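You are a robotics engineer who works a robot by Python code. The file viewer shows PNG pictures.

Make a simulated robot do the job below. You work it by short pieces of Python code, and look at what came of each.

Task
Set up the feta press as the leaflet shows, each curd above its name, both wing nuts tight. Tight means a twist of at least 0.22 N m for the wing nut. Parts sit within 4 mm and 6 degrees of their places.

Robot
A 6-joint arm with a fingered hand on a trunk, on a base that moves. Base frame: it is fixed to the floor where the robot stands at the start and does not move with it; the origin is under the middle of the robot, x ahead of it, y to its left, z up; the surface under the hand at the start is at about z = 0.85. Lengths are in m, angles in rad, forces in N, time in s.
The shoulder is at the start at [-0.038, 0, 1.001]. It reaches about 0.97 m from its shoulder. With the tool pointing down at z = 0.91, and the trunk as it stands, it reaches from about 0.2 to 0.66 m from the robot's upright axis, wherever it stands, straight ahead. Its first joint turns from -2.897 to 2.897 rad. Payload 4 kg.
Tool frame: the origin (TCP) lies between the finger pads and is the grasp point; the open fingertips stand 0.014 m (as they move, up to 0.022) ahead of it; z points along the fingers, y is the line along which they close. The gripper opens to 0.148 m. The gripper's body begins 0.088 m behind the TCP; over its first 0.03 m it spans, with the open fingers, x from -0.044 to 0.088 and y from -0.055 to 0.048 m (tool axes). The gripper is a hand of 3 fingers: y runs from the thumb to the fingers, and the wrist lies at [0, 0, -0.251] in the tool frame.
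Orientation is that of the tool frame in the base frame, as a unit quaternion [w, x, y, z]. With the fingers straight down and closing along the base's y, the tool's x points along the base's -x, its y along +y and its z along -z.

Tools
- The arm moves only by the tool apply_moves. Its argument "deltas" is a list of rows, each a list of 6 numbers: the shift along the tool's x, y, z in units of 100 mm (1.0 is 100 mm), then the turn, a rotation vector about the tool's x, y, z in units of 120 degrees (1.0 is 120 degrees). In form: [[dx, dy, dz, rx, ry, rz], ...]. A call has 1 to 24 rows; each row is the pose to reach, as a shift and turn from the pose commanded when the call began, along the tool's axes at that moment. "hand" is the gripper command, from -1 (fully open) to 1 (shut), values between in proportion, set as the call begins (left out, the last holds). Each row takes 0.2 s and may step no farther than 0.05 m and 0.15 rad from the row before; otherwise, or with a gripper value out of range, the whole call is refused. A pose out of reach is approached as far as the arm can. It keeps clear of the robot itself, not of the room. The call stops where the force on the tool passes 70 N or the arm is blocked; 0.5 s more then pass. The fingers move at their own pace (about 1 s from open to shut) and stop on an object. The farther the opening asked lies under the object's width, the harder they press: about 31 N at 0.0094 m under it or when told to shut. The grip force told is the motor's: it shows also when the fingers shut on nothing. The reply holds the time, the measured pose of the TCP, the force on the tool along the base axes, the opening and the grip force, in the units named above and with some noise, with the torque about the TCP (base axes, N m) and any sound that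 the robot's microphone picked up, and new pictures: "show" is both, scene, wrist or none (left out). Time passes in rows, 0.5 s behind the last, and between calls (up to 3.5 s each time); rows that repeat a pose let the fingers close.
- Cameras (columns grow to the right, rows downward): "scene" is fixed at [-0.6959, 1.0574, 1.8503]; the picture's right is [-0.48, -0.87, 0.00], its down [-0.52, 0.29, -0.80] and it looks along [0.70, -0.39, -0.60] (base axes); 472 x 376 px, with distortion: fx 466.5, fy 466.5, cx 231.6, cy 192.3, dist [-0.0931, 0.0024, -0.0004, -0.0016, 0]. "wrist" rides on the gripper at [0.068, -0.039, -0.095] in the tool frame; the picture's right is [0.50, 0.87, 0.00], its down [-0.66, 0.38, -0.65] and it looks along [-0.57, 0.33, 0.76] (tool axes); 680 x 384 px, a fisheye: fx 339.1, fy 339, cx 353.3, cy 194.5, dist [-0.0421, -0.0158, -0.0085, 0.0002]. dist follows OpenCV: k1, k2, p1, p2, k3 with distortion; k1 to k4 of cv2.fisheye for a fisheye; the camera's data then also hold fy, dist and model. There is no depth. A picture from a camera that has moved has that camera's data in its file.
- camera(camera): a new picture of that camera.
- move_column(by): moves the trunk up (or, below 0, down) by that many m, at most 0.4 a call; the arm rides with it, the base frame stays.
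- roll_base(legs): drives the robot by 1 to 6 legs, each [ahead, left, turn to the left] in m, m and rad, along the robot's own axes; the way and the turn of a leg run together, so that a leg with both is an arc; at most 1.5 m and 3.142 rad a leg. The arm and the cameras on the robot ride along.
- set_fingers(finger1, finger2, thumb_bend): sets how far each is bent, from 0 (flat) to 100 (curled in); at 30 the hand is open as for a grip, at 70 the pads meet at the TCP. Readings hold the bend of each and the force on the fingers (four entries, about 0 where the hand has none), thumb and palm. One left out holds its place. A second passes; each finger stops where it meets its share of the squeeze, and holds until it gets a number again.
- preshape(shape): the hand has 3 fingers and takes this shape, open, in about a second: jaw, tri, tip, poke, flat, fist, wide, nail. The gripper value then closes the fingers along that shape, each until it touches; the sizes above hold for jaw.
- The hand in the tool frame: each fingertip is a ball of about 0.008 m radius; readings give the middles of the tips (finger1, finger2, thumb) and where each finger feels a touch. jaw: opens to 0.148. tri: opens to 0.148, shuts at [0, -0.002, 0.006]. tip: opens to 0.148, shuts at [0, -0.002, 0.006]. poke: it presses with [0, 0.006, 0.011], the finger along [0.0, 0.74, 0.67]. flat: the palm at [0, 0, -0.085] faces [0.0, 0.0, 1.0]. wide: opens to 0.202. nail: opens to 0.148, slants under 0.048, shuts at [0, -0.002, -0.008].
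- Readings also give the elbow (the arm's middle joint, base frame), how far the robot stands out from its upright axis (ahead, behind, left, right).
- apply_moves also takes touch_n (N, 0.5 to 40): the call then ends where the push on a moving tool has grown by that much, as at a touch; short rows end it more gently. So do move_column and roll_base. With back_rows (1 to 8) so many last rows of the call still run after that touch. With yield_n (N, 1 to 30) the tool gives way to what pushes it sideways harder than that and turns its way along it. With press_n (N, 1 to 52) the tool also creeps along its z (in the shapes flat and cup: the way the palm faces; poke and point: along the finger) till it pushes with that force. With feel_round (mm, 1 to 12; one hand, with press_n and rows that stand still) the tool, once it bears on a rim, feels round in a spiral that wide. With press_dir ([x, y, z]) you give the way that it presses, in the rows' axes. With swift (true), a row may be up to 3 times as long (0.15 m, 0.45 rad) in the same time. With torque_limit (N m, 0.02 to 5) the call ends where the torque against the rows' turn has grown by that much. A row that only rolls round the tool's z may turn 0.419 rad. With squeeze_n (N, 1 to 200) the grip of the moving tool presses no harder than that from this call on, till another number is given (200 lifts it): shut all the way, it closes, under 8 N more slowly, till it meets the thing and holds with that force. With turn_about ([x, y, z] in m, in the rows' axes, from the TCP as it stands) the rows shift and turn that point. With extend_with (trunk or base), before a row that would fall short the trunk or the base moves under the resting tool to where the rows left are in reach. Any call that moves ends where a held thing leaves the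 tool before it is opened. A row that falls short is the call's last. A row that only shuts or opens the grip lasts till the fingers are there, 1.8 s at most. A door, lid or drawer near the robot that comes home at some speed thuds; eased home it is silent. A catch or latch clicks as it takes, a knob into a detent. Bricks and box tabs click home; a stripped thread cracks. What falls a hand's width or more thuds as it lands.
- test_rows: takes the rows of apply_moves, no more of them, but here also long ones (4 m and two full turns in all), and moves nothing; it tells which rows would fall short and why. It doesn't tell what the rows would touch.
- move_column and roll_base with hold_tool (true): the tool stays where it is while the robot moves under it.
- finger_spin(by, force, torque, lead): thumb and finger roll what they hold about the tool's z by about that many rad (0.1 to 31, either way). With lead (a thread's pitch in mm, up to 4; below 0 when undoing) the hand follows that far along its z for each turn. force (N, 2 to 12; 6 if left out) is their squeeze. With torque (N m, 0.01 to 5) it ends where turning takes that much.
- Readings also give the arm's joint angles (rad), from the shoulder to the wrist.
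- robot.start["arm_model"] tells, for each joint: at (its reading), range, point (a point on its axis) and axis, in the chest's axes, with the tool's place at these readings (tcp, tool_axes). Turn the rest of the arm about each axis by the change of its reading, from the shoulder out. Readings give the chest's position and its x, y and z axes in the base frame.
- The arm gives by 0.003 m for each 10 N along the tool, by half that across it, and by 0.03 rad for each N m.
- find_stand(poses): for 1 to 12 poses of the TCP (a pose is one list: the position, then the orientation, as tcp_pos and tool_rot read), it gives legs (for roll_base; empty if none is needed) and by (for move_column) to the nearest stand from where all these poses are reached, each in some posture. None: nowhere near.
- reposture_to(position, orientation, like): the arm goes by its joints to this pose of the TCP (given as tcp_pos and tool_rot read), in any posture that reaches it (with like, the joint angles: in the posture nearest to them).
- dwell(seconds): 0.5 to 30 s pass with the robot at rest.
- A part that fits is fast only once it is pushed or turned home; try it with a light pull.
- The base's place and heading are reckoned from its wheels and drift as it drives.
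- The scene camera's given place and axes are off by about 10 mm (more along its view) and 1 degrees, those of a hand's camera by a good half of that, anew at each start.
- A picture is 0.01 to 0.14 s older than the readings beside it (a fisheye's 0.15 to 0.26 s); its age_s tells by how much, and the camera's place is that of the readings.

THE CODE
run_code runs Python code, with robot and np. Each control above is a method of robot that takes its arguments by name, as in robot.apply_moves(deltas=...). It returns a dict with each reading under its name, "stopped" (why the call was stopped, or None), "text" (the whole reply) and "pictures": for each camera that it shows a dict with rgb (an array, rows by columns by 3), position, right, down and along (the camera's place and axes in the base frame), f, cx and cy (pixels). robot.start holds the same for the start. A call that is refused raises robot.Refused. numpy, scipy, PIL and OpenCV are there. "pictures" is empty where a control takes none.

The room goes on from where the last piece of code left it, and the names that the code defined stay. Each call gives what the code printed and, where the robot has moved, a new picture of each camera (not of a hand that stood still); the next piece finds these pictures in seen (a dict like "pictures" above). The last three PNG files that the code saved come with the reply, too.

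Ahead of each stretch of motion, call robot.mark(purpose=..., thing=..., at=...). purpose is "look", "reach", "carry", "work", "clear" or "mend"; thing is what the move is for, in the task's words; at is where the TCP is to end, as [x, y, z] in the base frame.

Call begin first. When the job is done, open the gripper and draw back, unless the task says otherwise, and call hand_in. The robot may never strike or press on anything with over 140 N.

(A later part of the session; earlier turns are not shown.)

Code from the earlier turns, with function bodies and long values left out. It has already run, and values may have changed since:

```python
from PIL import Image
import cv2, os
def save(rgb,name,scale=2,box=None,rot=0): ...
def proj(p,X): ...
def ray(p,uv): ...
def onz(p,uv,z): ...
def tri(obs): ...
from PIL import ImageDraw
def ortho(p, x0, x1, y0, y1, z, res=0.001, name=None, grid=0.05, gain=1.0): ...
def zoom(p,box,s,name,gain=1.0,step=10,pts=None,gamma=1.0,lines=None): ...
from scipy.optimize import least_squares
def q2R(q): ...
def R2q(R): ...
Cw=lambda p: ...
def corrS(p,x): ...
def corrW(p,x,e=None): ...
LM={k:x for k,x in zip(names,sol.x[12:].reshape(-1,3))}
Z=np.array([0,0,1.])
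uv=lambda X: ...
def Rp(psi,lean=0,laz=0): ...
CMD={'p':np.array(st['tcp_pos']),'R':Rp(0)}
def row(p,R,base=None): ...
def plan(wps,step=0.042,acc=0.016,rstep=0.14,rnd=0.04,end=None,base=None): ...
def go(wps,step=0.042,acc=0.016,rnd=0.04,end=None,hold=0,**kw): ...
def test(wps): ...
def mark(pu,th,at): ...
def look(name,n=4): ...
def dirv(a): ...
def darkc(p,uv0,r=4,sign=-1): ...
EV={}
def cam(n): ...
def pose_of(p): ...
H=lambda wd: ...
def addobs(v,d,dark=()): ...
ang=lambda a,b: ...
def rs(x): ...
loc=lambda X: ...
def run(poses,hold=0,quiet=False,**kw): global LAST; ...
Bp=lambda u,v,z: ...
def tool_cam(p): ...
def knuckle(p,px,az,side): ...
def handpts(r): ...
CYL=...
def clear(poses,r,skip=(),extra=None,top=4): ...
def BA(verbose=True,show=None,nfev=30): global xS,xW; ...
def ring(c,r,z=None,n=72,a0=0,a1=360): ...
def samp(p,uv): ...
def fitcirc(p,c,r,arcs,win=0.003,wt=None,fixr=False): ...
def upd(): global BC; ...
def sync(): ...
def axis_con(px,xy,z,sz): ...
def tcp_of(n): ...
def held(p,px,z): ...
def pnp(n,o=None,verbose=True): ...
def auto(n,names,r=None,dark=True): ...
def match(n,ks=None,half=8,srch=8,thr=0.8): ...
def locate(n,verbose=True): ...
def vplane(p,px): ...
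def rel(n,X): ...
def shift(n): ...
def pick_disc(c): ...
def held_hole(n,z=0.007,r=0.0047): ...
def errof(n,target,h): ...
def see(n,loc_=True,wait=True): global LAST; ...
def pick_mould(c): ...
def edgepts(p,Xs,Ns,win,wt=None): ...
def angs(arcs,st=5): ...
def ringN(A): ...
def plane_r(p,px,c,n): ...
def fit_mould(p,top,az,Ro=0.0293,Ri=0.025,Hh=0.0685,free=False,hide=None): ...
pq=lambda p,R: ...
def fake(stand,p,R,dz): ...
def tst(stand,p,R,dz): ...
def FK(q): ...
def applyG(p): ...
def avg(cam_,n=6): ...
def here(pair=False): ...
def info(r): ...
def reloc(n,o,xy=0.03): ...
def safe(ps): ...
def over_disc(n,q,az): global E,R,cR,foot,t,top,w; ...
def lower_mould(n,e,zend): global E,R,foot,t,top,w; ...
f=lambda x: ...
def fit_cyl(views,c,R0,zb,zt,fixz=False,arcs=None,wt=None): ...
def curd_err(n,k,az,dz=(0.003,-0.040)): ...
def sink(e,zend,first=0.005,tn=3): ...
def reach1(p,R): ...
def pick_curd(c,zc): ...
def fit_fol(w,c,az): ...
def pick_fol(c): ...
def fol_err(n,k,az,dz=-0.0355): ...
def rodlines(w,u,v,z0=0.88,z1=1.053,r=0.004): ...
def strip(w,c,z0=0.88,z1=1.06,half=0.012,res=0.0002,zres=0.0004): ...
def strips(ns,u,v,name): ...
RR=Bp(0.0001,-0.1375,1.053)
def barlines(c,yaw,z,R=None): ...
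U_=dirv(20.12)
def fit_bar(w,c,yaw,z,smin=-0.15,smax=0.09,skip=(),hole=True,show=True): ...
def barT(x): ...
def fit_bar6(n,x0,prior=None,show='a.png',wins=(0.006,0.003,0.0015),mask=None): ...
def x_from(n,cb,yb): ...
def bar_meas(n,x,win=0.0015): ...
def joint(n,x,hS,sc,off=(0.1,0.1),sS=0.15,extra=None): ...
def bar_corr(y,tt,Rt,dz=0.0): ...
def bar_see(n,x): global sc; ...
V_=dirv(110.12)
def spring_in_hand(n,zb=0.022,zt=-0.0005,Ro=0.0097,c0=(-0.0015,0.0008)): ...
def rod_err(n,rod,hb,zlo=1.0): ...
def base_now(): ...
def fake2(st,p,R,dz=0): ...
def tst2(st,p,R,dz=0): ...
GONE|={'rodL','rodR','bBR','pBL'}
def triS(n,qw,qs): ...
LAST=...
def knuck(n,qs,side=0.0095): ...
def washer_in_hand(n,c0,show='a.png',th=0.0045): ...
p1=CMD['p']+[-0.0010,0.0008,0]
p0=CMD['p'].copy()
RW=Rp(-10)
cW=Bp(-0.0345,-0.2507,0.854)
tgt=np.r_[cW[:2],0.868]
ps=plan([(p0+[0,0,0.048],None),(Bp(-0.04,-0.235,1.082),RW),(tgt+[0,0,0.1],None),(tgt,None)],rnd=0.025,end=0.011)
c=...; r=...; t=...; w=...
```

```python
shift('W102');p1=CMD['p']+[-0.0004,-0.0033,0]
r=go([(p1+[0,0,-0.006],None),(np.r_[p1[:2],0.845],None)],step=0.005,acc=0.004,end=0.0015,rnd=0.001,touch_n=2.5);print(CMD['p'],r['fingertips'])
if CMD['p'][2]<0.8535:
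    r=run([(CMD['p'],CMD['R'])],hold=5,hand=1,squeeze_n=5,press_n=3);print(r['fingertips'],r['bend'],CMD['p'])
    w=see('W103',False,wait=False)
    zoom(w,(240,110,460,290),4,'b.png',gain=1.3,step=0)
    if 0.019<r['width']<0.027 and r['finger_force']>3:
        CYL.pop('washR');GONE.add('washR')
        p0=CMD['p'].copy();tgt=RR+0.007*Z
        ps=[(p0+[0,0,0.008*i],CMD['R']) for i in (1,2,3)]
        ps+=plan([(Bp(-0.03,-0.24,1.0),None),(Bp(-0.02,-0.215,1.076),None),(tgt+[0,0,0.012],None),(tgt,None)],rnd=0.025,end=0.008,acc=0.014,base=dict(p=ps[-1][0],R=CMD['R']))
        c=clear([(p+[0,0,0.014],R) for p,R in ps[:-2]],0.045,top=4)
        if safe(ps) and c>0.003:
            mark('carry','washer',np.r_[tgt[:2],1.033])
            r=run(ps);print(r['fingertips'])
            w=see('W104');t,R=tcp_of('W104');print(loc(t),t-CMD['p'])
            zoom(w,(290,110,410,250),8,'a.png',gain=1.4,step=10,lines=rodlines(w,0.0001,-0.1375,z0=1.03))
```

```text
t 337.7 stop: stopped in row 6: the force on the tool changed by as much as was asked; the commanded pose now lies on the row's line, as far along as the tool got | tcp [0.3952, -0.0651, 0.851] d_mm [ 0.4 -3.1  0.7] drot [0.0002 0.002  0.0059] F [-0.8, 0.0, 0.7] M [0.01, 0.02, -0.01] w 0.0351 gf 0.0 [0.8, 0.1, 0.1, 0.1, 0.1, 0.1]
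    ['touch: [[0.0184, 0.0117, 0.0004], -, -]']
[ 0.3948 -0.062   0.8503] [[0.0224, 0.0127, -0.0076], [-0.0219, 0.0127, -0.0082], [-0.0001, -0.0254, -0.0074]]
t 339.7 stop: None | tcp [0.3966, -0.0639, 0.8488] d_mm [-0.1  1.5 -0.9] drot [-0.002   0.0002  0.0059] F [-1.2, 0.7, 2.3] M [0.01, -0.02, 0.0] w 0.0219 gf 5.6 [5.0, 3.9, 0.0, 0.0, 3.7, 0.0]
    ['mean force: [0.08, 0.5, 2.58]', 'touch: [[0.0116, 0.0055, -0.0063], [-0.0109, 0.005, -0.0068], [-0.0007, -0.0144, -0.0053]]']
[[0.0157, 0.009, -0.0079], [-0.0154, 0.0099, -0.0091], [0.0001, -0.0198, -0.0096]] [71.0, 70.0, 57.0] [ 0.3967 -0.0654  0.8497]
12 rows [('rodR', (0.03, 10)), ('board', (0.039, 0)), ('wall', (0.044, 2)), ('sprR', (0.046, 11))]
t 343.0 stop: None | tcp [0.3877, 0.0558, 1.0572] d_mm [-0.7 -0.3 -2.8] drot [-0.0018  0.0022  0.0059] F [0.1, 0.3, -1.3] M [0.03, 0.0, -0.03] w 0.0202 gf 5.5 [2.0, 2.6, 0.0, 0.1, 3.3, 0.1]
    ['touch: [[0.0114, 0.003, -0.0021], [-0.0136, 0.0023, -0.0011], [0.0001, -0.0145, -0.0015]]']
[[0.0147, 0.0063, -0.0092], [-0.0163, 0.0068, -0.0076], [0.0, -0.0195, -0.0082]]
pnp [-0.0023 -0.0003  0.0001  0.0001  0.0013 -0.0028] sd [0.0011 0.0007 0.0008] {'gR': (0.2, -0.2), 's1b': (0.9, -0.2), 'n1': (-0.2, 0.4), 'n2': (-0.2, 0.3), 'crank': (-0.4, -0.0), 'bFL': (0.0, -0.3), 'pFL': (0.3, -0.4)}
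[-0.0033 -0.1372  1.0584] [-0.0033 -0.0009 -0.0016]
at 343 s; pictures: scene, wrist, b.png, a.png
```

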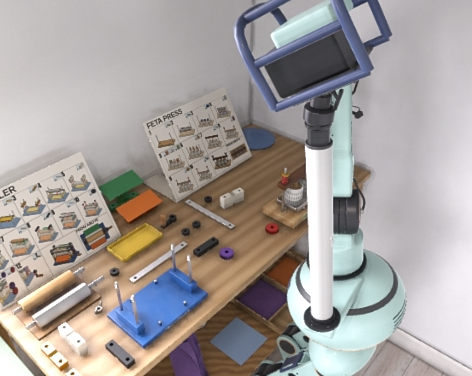

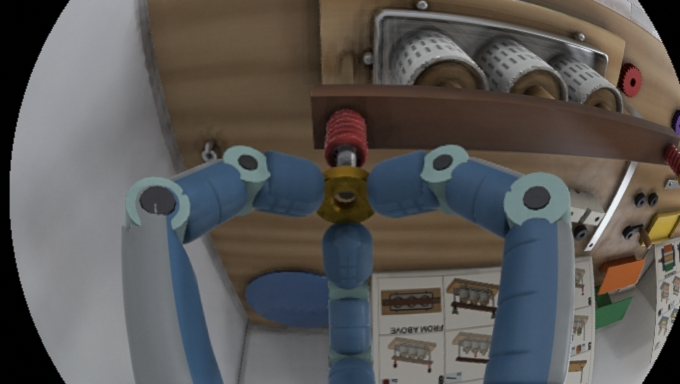

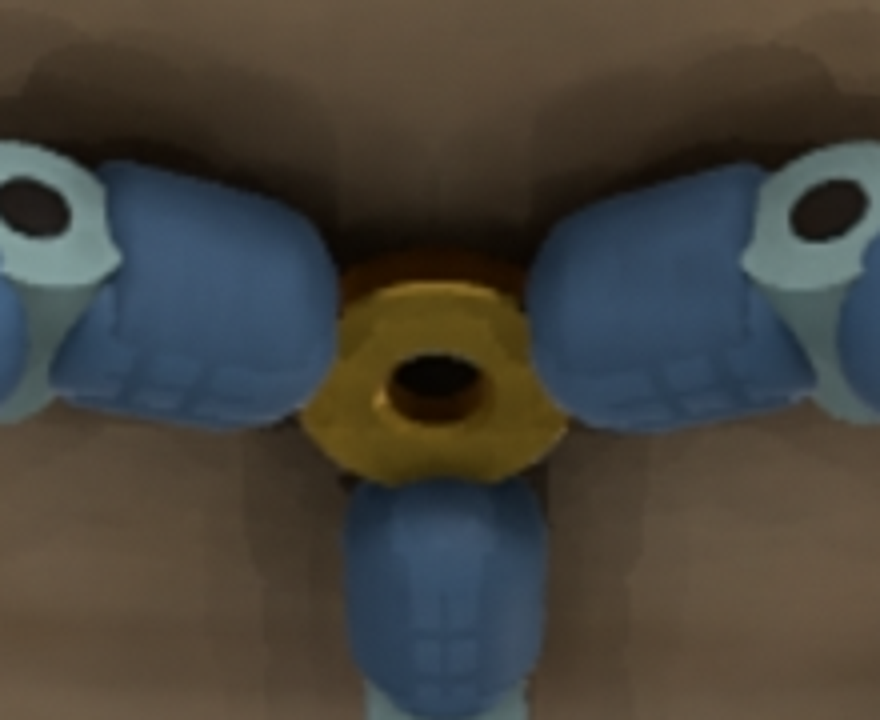

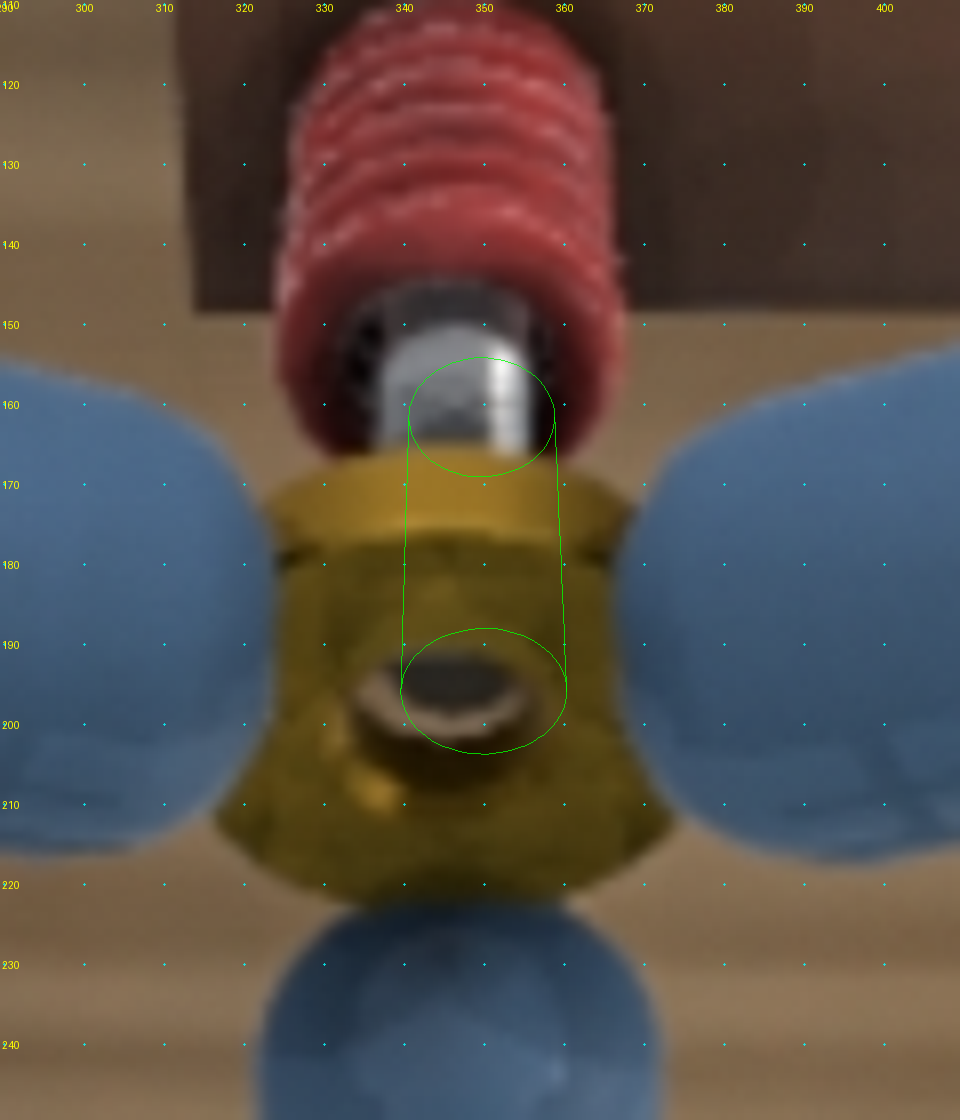

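```python
EV['W104']=np.array([-0.0004,0.0012,-0.0001,0,0,0]);shift('W104');print(loc(CMD['p']))
p1=CMD['p']+0.0015*U_+0.0004*V_
r=go([(p1+[0,0,-0.001],None),(np.r_[p1[:2],1.0325],None)],step=0.004,acc=0.002,end=0.0015,rnd=0.0005,touch_n=2.5);print(CMD['p'],r['fingertips'])
w=see('W105');t,R=tcp_of('W105');print(loc(t),t-CMD['p'],LAST['text'][60:160])
zoom(w,(290,120,410,280),7,'a.png',gain=1.5,step=10)
```

```text
[-0.001  -0.1365  1.0582]
t 346.1 stop: stopped in row 9: the force on the tool changed by as much as was asked; the commanded pose now lies on the row's line, as far along as the tool got | tcp [0.389, 0.056, 1.0331] d_mm [ 0.8 -1.5 -0.6] drot [-0.002   0.0002  0.0059] F [-0.1, 0.8, 1.3] M [-0.01, 0.0, -0.01] w 0.0212 gf 4.1 [1.5, 2.4, 0.0, 0.0, 2.6, 0.0]
    ['touch: [[0.0109, 0.0036, -0.0023], [-0.012, 0.0027, -0.002], [0.0007, -0.0141, -0.0018]]']
[0.3882 0.0575 1.0337] [[0.0154, 0.0083, -0.009], [-0.0164, 0.0071, -0.0095], [0.0004, -0.0194, -0.0087]]
pnp [-0.002  -0.0008 -0.0002  0.0009  0.0005 -0.0041] sd [0.001  0.0008 0.0008] {'wbR': (0.1, -0.1), 'gR': (0.1, -0.1), 's1b': (0.6, -0.5), 'n1': (-0.1, 0.7), 'n2': (-0.2, 0.6), 'crank': (-0.4, 0.2), 'bFL': (0.0, -0.7), 'pFL': (-0.0, -0.7)}
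[-0.0023 -0.1358  1.0334] [-0.0027 -0.0007 -0.0002] .086, 0.996, -0.001]
wrist_force: [-0.6, 0.7, -0.2]
mean force: [-0.1, 0.01, 0.59]
moment: [0.01, -0
at 347 s; pictures: scene, wrist, a.png
```

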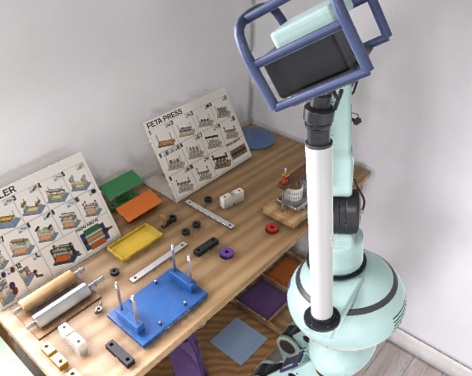

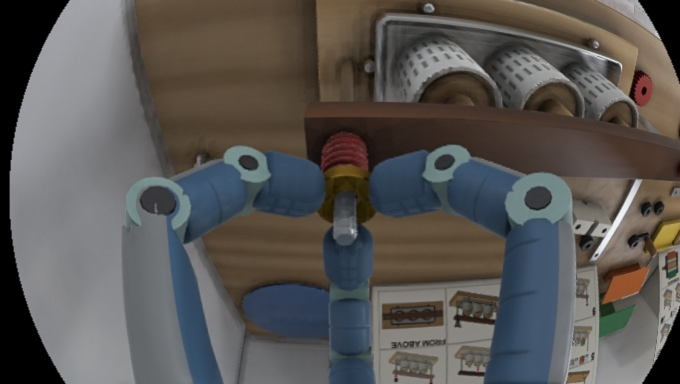

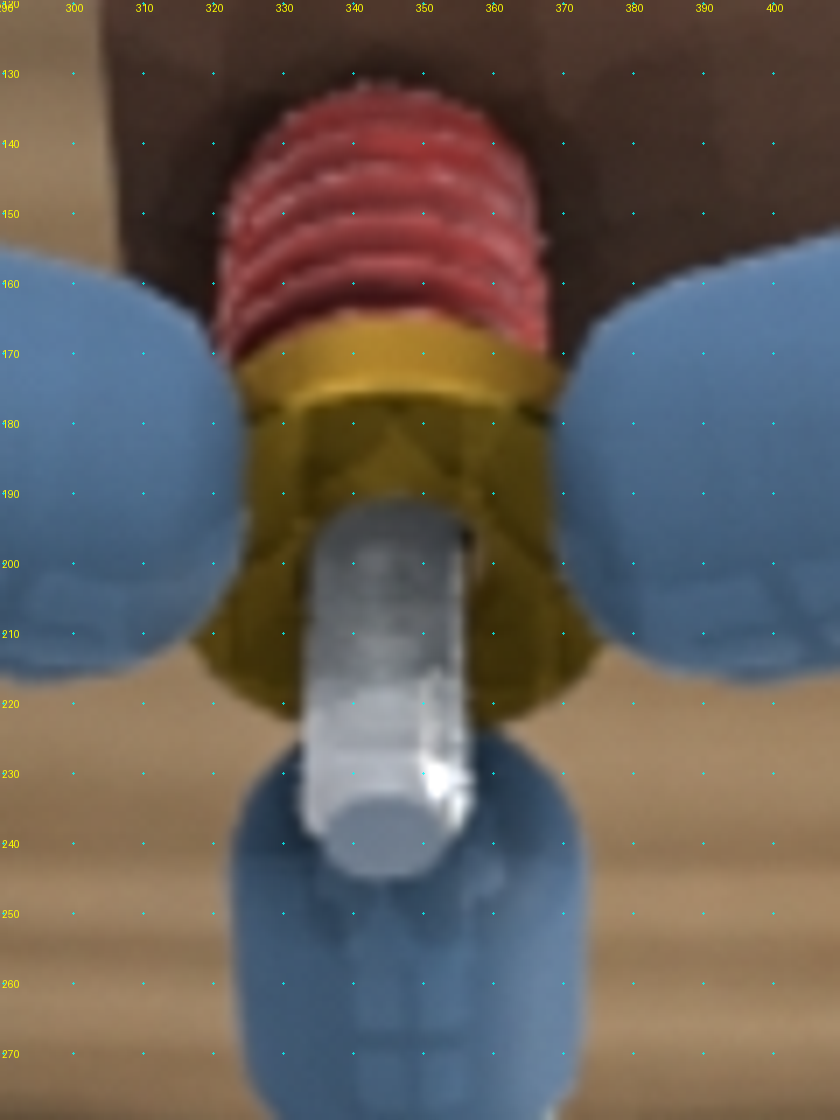

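```python
I=Image.new('RGB',(1440,960))
cN=Bp(0.132,0.7924,0.859)
for i,(n,c,h) in enumerate((('W102',LM['nutR'],24),('W103',LM['nutR'],24),('W60',LM['nutR'],24),('W94',cN,24),('W96',cN,24),('W89',cN,40))):
    w=cam(n);q=proj(w,c)[0];q=np.round(np.clip(q,[h,h],[680-h,384-h]))
    I.paste(zoom(w,(q[0]-h,q[1]-h,q[0]+h,q[1]+h),240/h,None,gain=1.5 if i<3 else 1.1,step=10),(480*(i%3),480*(i//3)));print(n,loc(w['position']),q)
I.save('a.png')
w=cam('W18b');zoom(w,(165,0,285,150),7,'b.png',gain=1.6,step=10)
w=cam('W18');zoom(w,(220,0,300,100),10,'c.png',gain=1.6,step=10)
```

```text
W102 [-0.1153 -0.2476  0.9598] [291. 340.]
W103 [-0.1162 -0.2546  0.9431] [298. 360.]
W60 [0.2332 0.0457 1.    ] [ 90. 275.]
W94 [0.2502 0.6151 0.9923] [632. 170.]
W96 [0.2573 0.6107 0.942 ] [656. 233.]
W89 [0.0259 0.8232 1.0108] [256. 148.]
at 347 s; pictures: a.png, b.png, c.png
```

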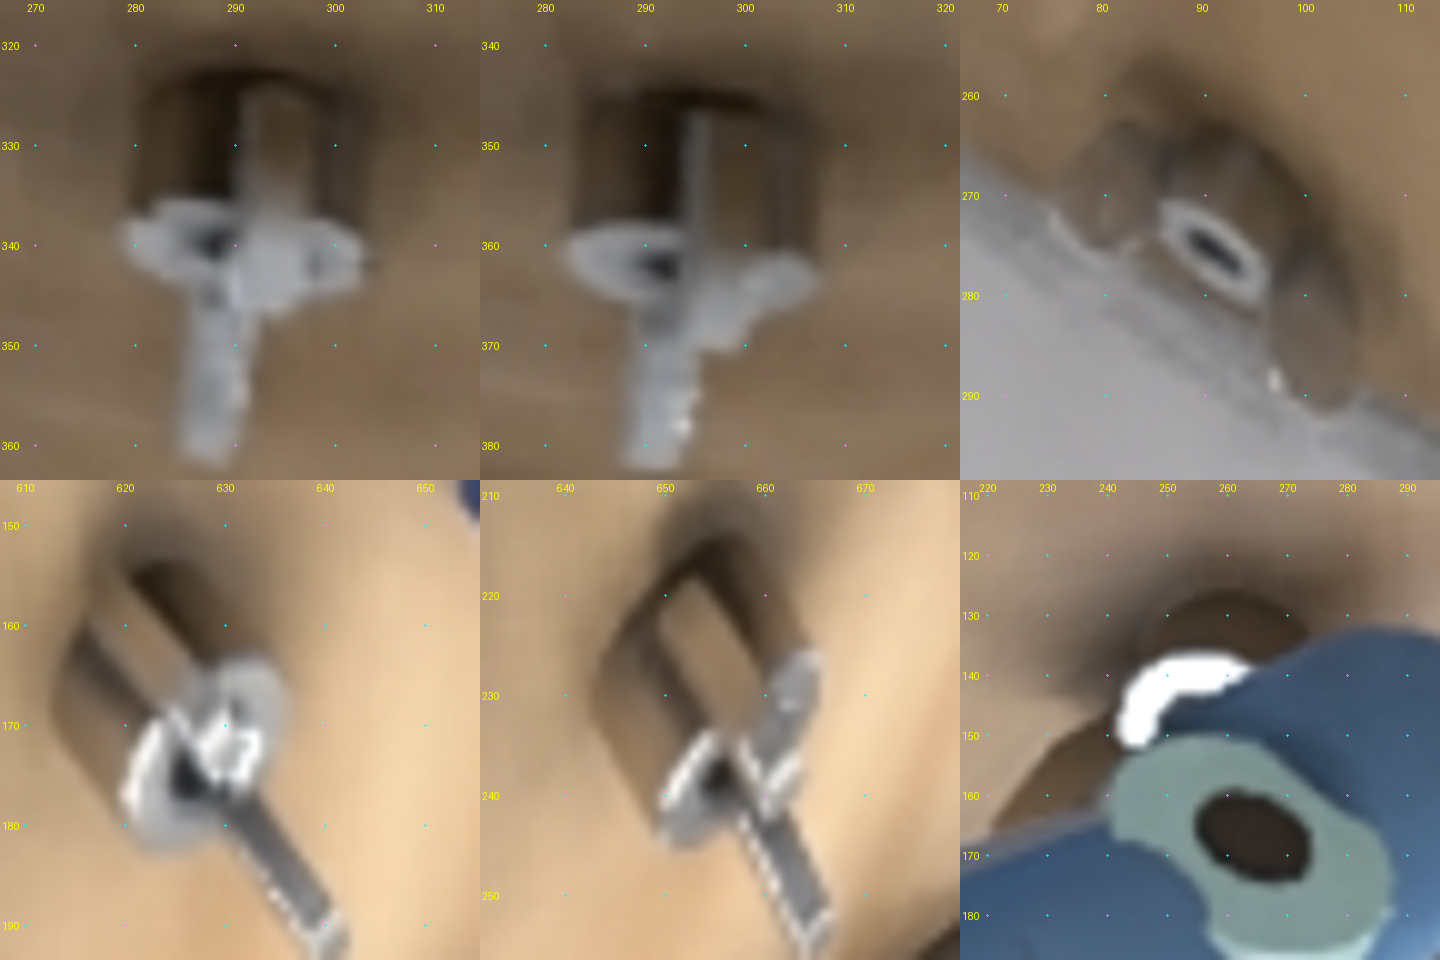

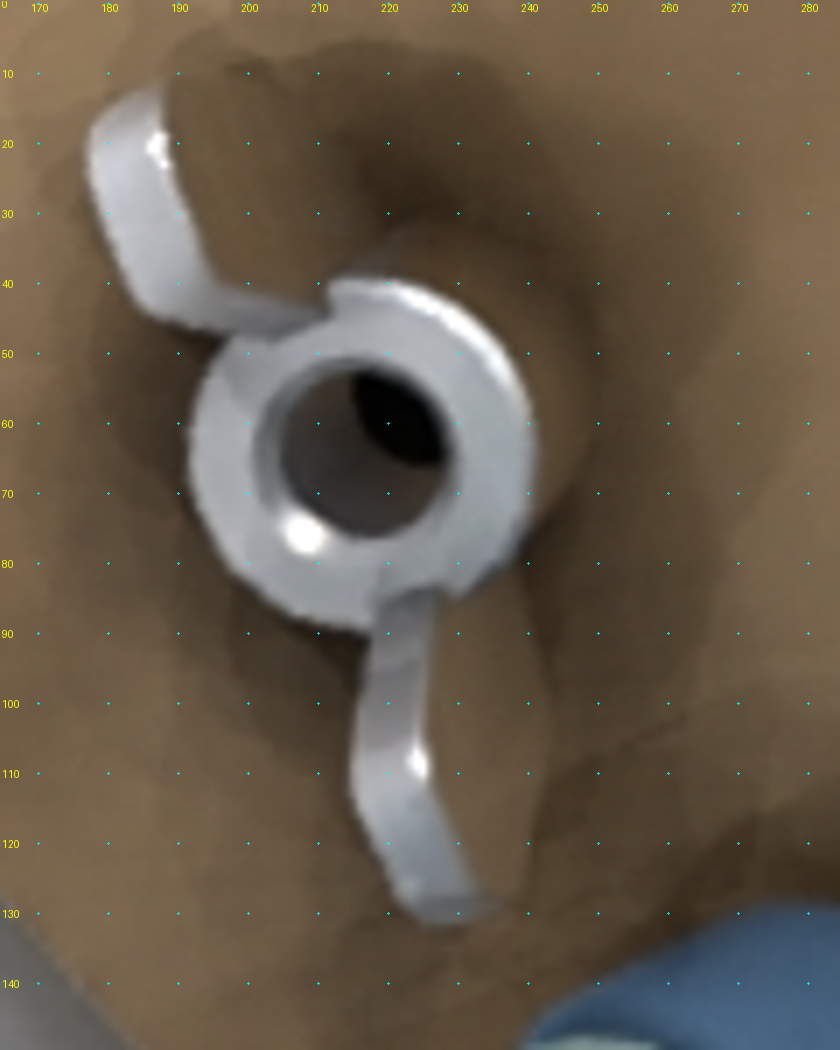

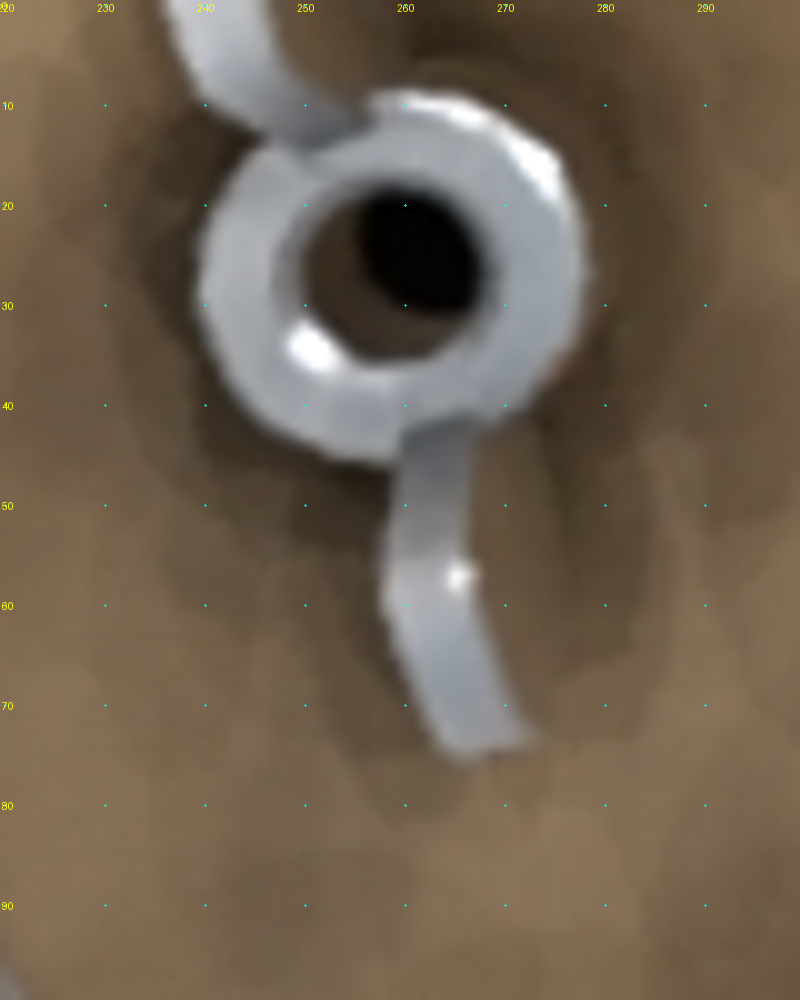

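```python
obsN=[('W18b','c',(216,64.3)),('W18','c',(258.5,27)),('W60','c',(91,275.5)),('W102','c',(290.5,340)),('W103','c',(294.8,362)),
('W18b','Ar',(205,45.5)),('W18b','Ak',(189.5,41)),('W18b','At',(183,17)),('W18b','Br',(222,84.5)),('W18b','Bk',(219.5,110)),('W18b','Bt',(228,130)),
('W18','Ar',(251,13)),('W18','Br',(263,41.7)),('W18','Bk',(261.7,58)),('W18','Bt',(268,74))]
def nutpts(x):
    c=np.array([x[0],x[1],x[2]]);d=dirv(x[3]);P_={'c':c}
    for s,k in ((1,'A'),(-1,'B')):
        P_[k+'r']=c+s*d*x[4];P_[k+'k']=c+s*d*x[5]+Z*x[6];P_[k+'t']=c+s*d*x[7]+Z*x[8]
    return P_
A0=onz(cam('W18b'),(205,45.5),0.86)[0]-onz(cam('W18b'),(222,84.5),0.86)[0];az0=np.degrees(np.arctan2(A0[1],A0[0]))
def f(x):
    P_=nutpts(x);out=[]
    for n,k,q in obsN:
        off=x[9:11] if n=='W18b' else np.zeros(2)
        out.append((proj(cam(n),P_[k]+np.r_[off,0])[0]-q)/(0.5 if k=='c' else 1))
    out.append(x[9:11]/0.001);return np.concatenate(out)
s=least_squares(f,np.r_[LM['nutR'],az0,0.0065,0.012,0.008,0.02,0.008,0,0],loss='soft_l1',x_scale=[.001]*3+[1]+[.001]*7);xn=s.x
print(loc(xn[:3]),'az relU',xn[3]-20.12,xn[4:].round(4),np.abs(s.fun).max())
w=cam('W18b');c=xn[:3]+np.r_[xn[9:11],0]
print('hub',fitcirc(w,c,0.008,[(xn[3]+30,xn[3]+150),(xn[3]+210,xn[3]+330)],win=0.0015,wt=[-1,-1,-1])[1],'bore',fitcirc(w,c,0.004,[(0,360)],win=0.001,wt=[1,1,1])[1])
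# unwarp side views on the wing plane
def planeview(n,c,az,off=0):
    w=cam(n);ss=np.arange(-0.028,0.028,0.0001);zs=np.arange(0.02,-0.014,-0.0001)
    X=c+ss[None,:,None]*dirv(az)+zs[:,None,None]*Z+off*dirv(az+90);q=proj(w,X.reshape(-1,3)).reshape(len(zs),len(ss),2).astype(np.float32)
    im=Image.fromarray(np.clip(cv2.remap(w['rgb'].astype(np.float32),q[...,0],q[...,1],cv2.INTER_CUBIC)*1.9,0,255).astype(np.uint8));d=ImageDraw.Draw(im)
    for a in range(30,560,50):
        for b in range(0,340,50): d.ellipse([a-1,b-1,a+1,b+1],fill=(0,255,255))
    d.text((2,2),n);return im
I=Image.new('RGB',(1130,690))
for i,n in enumerate(('W60','W61','W63','W81')): I.paste(planeview(n,xn[:3],xn[3]),(565*(i%2),345*(i//2)))
I.save('a.png')
```

```text
[ 0.1089 -0.2918  0.8588] az relU -197.56696550602905 [ 0.0074  0.0124  0.0101  0.0204  0.0094  0.0008 -0.0005] 6.3150144505959815
hub 0.009039050373004377 bore 0.004429384610575472
at 347 s; pictures: a.png
```

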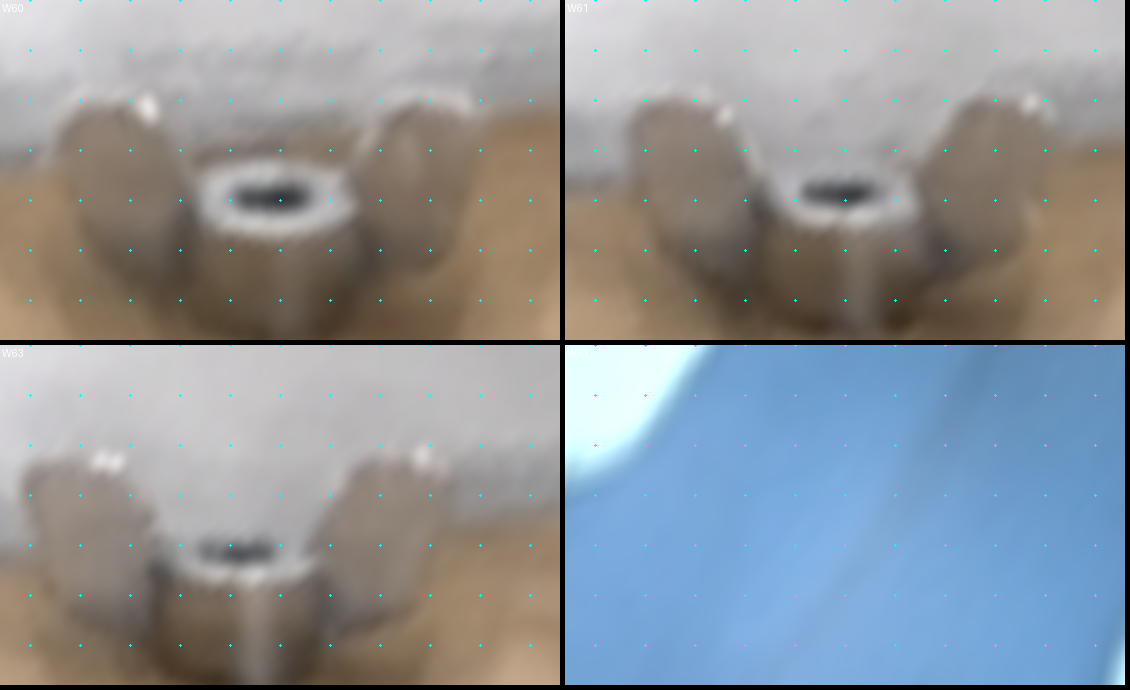

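```python
s1=cam('S1');t,R=tcp_of('W69');Wc=t-0.251*R[:,2];print(loc(Wc))
o1=Bp(-0.2422,-0.0235,0);d=Wc-o1;d[2]=0;d/=np.linalg.norm(d);ax=np.array([-d[1],d[0],0])
th=np.radians(np.linspace(0,360,50))
L=[]
for s_,r_ in ((0.05,0.04),(0,0.045),(-0.05,0.04)): L.append(proj(s1,Wc+s_*ax+r_*(np.outer(np.cos(th),d)+np.outer(np.sin(th),Z))))
L.append(proj(s1,ring(t+0.11*Z,0.044)))
a=zoom(s1,(280,45,370,135),8,None,gain=1.3,step=10,lines=L)
s0=cam('S0');t,R=tcp_of('W0');Wc=t-0.251*R[:,2];print(loc(Wc));d=Wc.copy();d[2]=0;d/=np.linalg.norm(d);ax=np.array([-d[1],d[0],0]);L=[]
for s_,r_ in ((0.05,0.04),(0,0.045),(-0.05,0.04)): L.append(proj(s0,Wc+s_*ax+r_*(np.outer(np.cos(th),d)+np.outer(np.sin(th),Z))))
q=proj(s0,Wc)[0];b=zoom(s0,(q[0]-45,q[1]-35,q[0]+45,q[1]+55),8,None,gain=1.3,step=10,lines=L)
I=Image.new('RGB',(1440,720));I.paste(a,(0,0));I.paste(b,(720,0));I.save('a.png')
I=Image.new('RGB',(1360,768))
for i,n in enumerate(('W102','W57','W80','W18')):
    w=cam(n);I.paste(zoom(w,(0,0,680,384),1,None,gain=1.3,step=0,lines=[proj(w,[Bp(u,v,z) for u in np.linspace(-0.09,0.54,40)]) for v,z in ((-0.34,0.851),(-0.36,0.851))]),(680*(i%2),384*(i//2)))
I.save('b.png')
```

```text
[ 0.0121 -0.0002  1.3281]
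[-0.0384  0.1875  1.4239]
at 347 s; pictures: a.png, b.png
```

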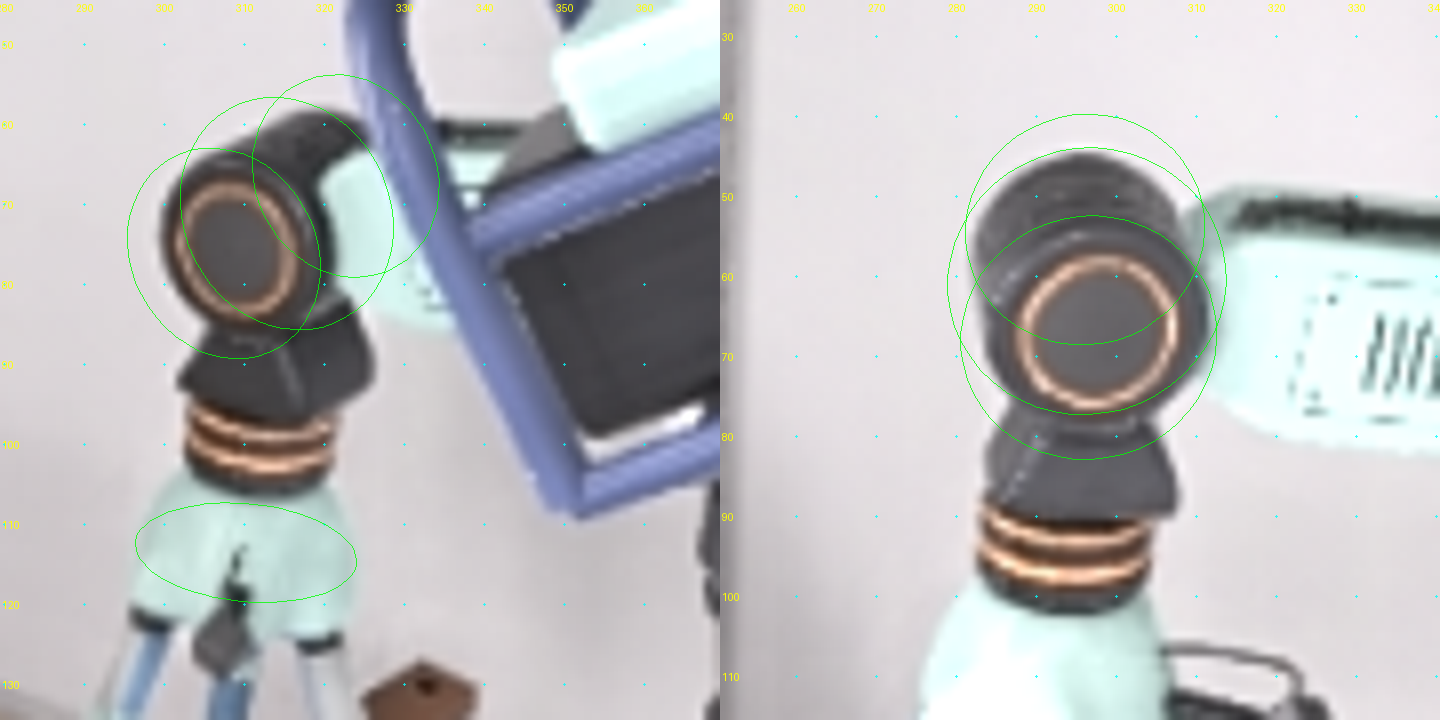

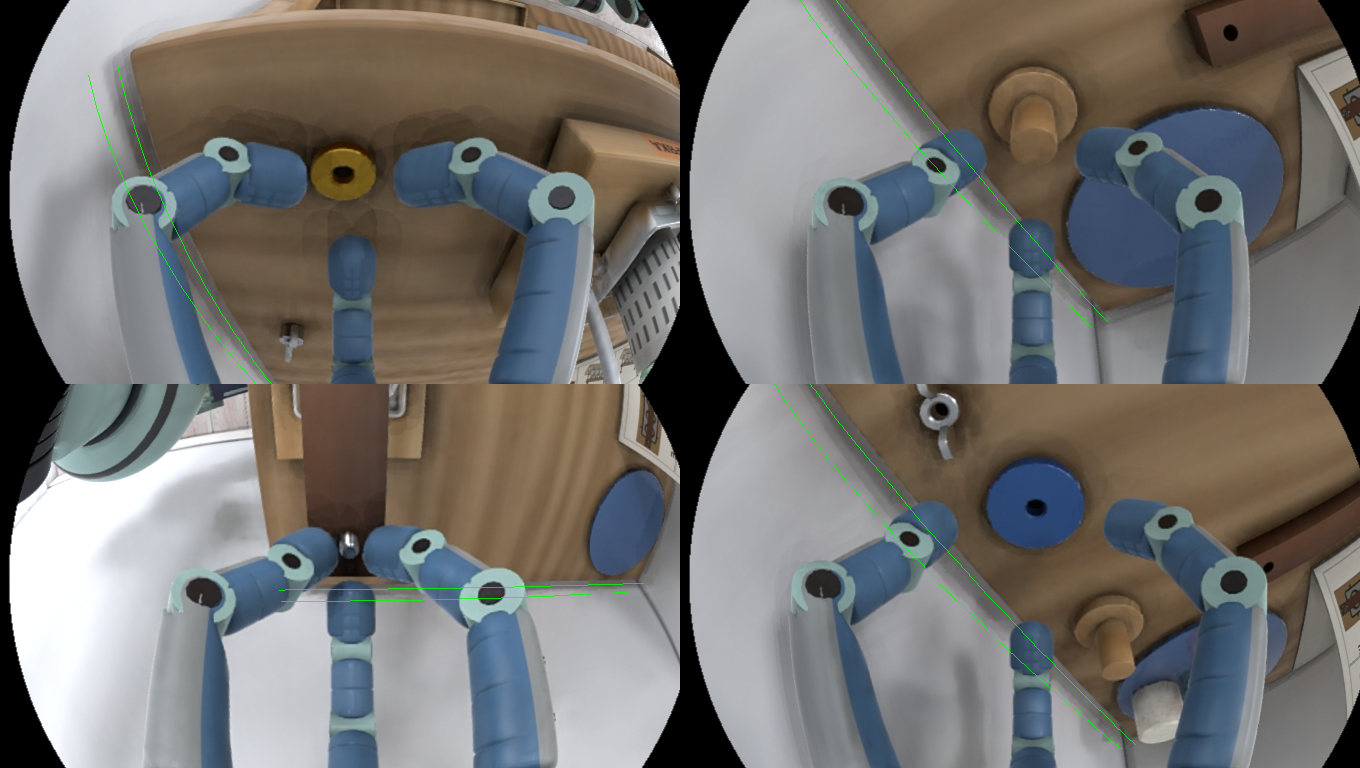

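```python
EV['W105']=np.array([-0.0004,0.0008,-0.0001,0,0,0]);shift('W105');CYL['sprR']=(0,-0.1375,0.0127,1.035)
p0=CMD['p'].copy();RN=Rp(-57.6)
cN=xn[:3].copy();tgt=np.r_[cN[:2],0.893]
ps=plan([(p0+[0,0,0.048],Rp(-15)),(Bp(0.085,-0.26,1.05),RN),(tgt+[0,0,0.07],None),(tgt,None)],rnd=0.025,end=0.012)
c=clear(ps[2:],0.028,skip=('nutR',),top=6)
if c>0.004 and safe(ps):
    mark('clear','washer',p0+[0,0,0.048])
    r=robot.preshape(shape='jaw');LAST=r
    mark('reach','wing nut',np.r_[cN[:2],0.866])
    r=run(ps[:3],hand=H(0.09)) if False else None
    r=run(ps,hand=H(0.040));print(r['fingertips'],r['bend'])
    w=see('W106',False);t,R=tcp_of('W106');print(loc(t),t-CMD['p'])
def nutlines(c,az):
    d=dirv(az);n_=dirv(az+90);L=[ring(c,0.0088),ring(c,0.0044),ring(c,0.0088,c[2]-0.0098)]
    for s in (1,-1):
        for o in (0.0015,-0.0015): L.append(np.array([c+s*d*r_+Z*z+o*n_ for r_,z in ((0.0074,0),(0.0124,0.0098),(0.019,0.0098),(0.021,0.007),(0.018,-0.004),(0.009,-0.008))]))
    return L
zoom(w,(270,80,430,230),7,'a.png',gain=1.5,step=10,lines=[proj(w,l) for l in nutlines(cN,xn[3])])
```

```text
11 rows [('rodR', (0.002, 0)), ('sprR', (0.003, 0)), ('wall', (0.006, 8)), ('bar', (0.034, 0)), ('mR', (0.082, 0)), ('board', (0.104, 10))]
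at 347 s; pictures: a.png
```

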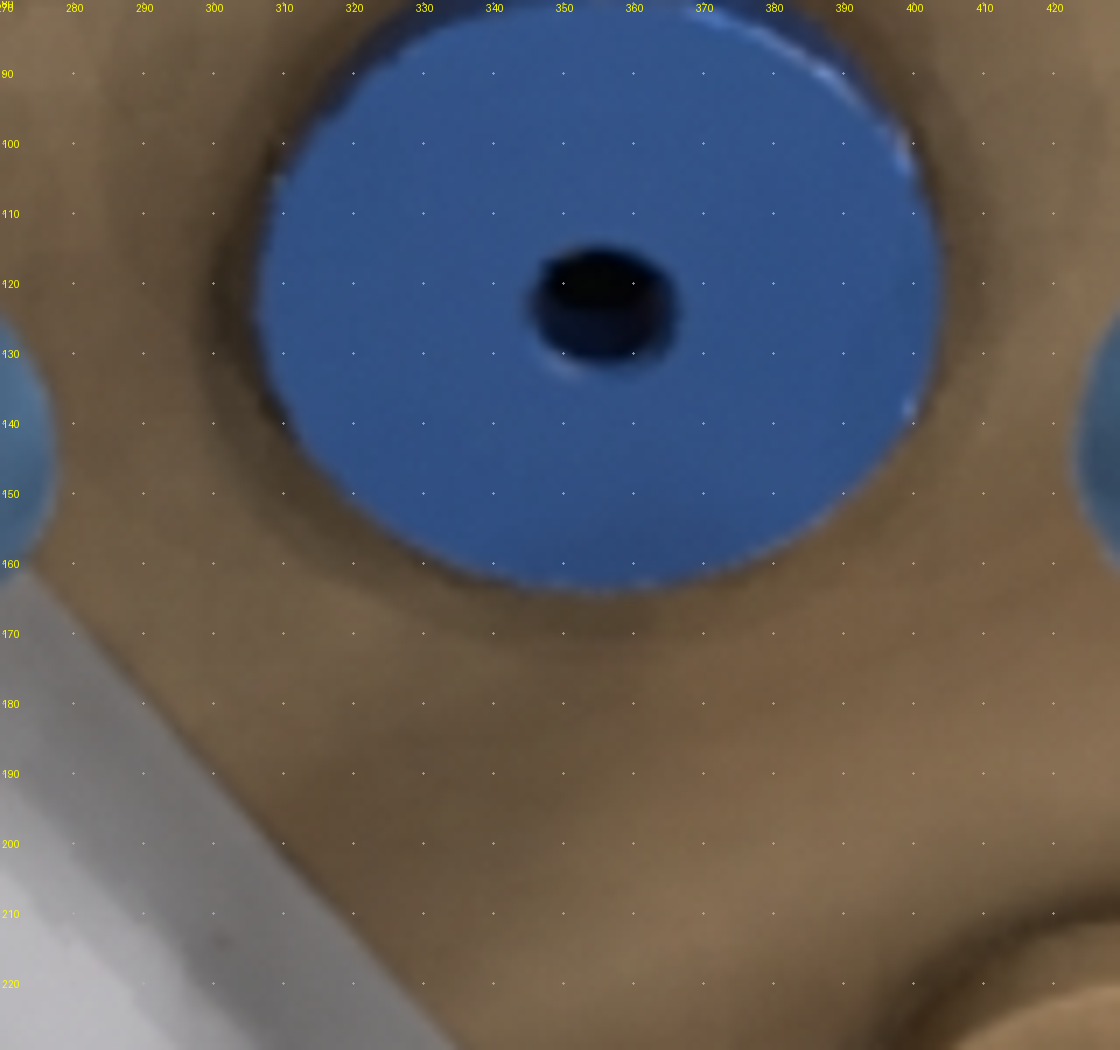

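```python
ps=plan([(p0+[0,0,0.052],Rp(-15)),(Bp(0.09,-0.268,1.06),RN),(tgt+[0,0,0.07],None),(tgt,None)],rnd=0.02,end=0.012)
c=clear(ps,0.028,skip=('nutR','sprR'),top=6)
if c>0.004 and safe(ps):
    mark('clear','washer',p0+[0,0,0.052])
    r=robot.preshape(shape='jaw');LAST=r
    mark('reach','wing nut',np.r_[cN[:2],0.866])
    r=run(ps,hand=H(0.040));print(r['fingertips'],r['bend'])
    w=see('W106',False);t,R=tcp_of('W106');print(loc(t),t-CMD['p'])
    zoom(w,(270,80,430,230),7,'a.png',gain=1.5,step=10,lines=[proj(w,l) for l in nutlines(cN,xn[3])])
```

```text
13 rows [('wall', (0.006, 10)), ('rodR', (0.013, 0)), ('bar', (0.025, 0)), ('mR', (0.073, 0)), ('board', (0.104, 12)), ('mM', (0.105, 0))]
t 350.8 stop: None | tcp [0.5446, -0.0526, 0.893] d_mm [ 1.  -1.2  0. ] drot [-0.0064 -0.0033  0.0029] F [0.6, 0.5, 0.1] M [0.01, -0.01, 0.01] w 0.0406 gf 0.1 [0.1, 0.1, 0.0, 0.0, 0.1, 0.0]
[[0.0245, 0.0144, 0.0057], [-0.0238, 0.0145, 0.0059], [0.0003, -0.028, 0.0061]] [60.0, 59.0, 59.0]
[ 0.1093 -0.2919  0.8923] [ 0.0005  0.0001 -0.0007]
at 351 s; pictures: scene, wrist, a.png
```

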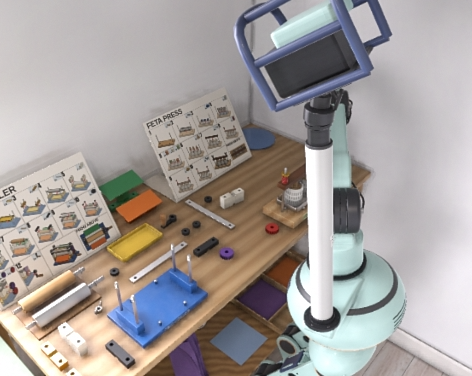

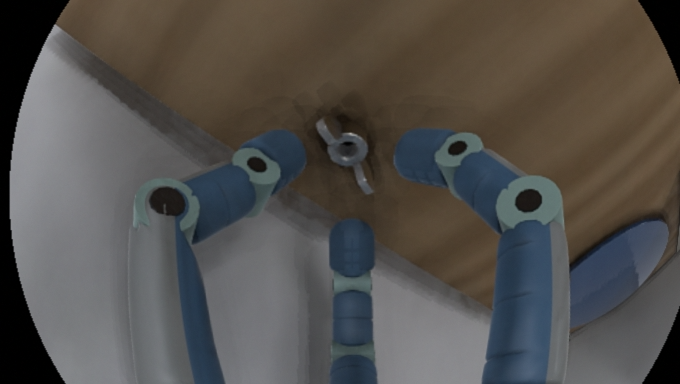

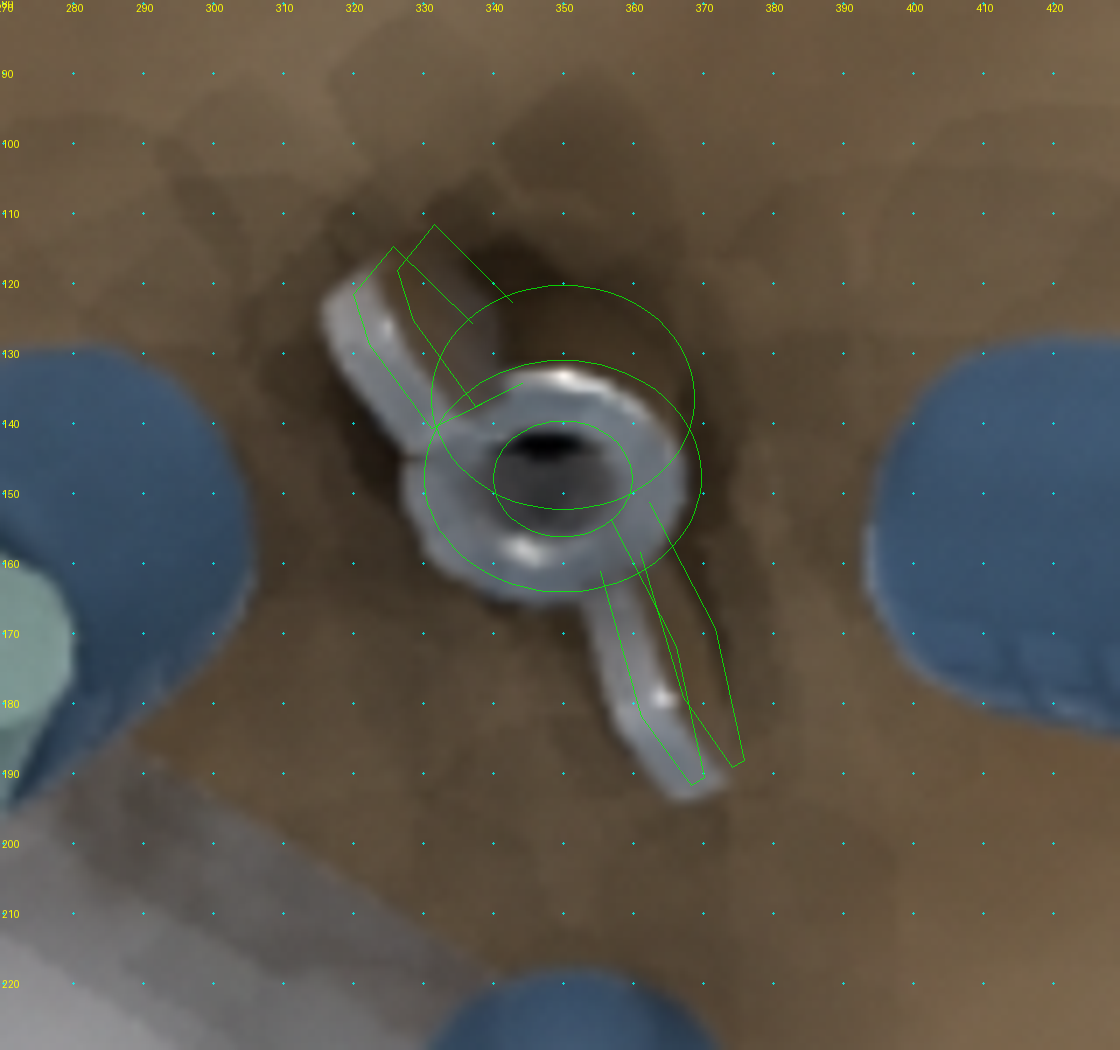

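```python
shift('W106');cN=onz(w,(347.3,149.3),0.8588)[0];print(loc(cN))
g=cN[:2]-(RN@np.array([0,0.0005,0]))[:2]
r=go([(np.r_[g,0.874],None),(np.r_[g,0.860],None)],step=0.005,acc=0.005,end=0.0015,rnd=0.002,touch_n=2.5);print(CMD['p'])
if CMD['p'][2]<0.8685:
    r=run([(CMD['p']+[0,0,0.0007],CMD['R'])],hold=6,hand=1,squeeze_n=8);print(r['fingertips'],r['bend'])
    w=see('W107',False,wait=False);t,R=tcp_of('W107');print(loc(t))
    zoom(w,(270,120,430,270),7,'a.png',gain=1.8,step=10)
```

```text
[ 0.1084 -0.2931  0.8588]
t 353.3 stop: stopped in row 8: the force on the tool changed by as much as was asked; the commanded pose now lies on the row's line, as far along as the tool got | tcp [0.5437, -0.054, 0.8657] d_mm [ 0.5 -1.   0.3] drot [-0.0064 -0.0033  0.0029] F [-0.1, -0.4, 0.6] M [0.01, 0.01, 0.0] w 0.0407 gf 0.1 [0.2, 0.2, 0.0, 0.0, 0.2, 0.0]
    ['touch: [-, [-0.0218, 0.0147, 0.0148], -]']
[ 0.5432 -0.053   0.8654]
t 355.2 stop: None | tcp [0.5442, -0.0544, 0.8661] d_mm [ 1.  -1.4 -0. ] drot [-0.0064 -0.0033  0.0029] F [-0.1, 0.1, -0.5] M [-0.02, -0.01, 0.02] w 0.0132 gf 5.9 [5.6, 4.5, 0.1, 0.1, 5.5, 0.1]
    ['mean force: [-0.2, -0.17, 0.45]', 'touch: [[0.0086, 0.0065, 0.0057], [-0.0071, 0.0051, 0.0061], [0.0015, -0.0068, 0.0061]]']
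[[0.0136, 0.0097, 0.0059], [-0.0114, 0.0069, 0.0051], [-0.0004, -0.0121, 0.0065]] [65.0, 67.0, 67.0]
[ 0.1083 -0.2941  0.8658]
at 355 s; pictures: scene, wrist, a.png
```

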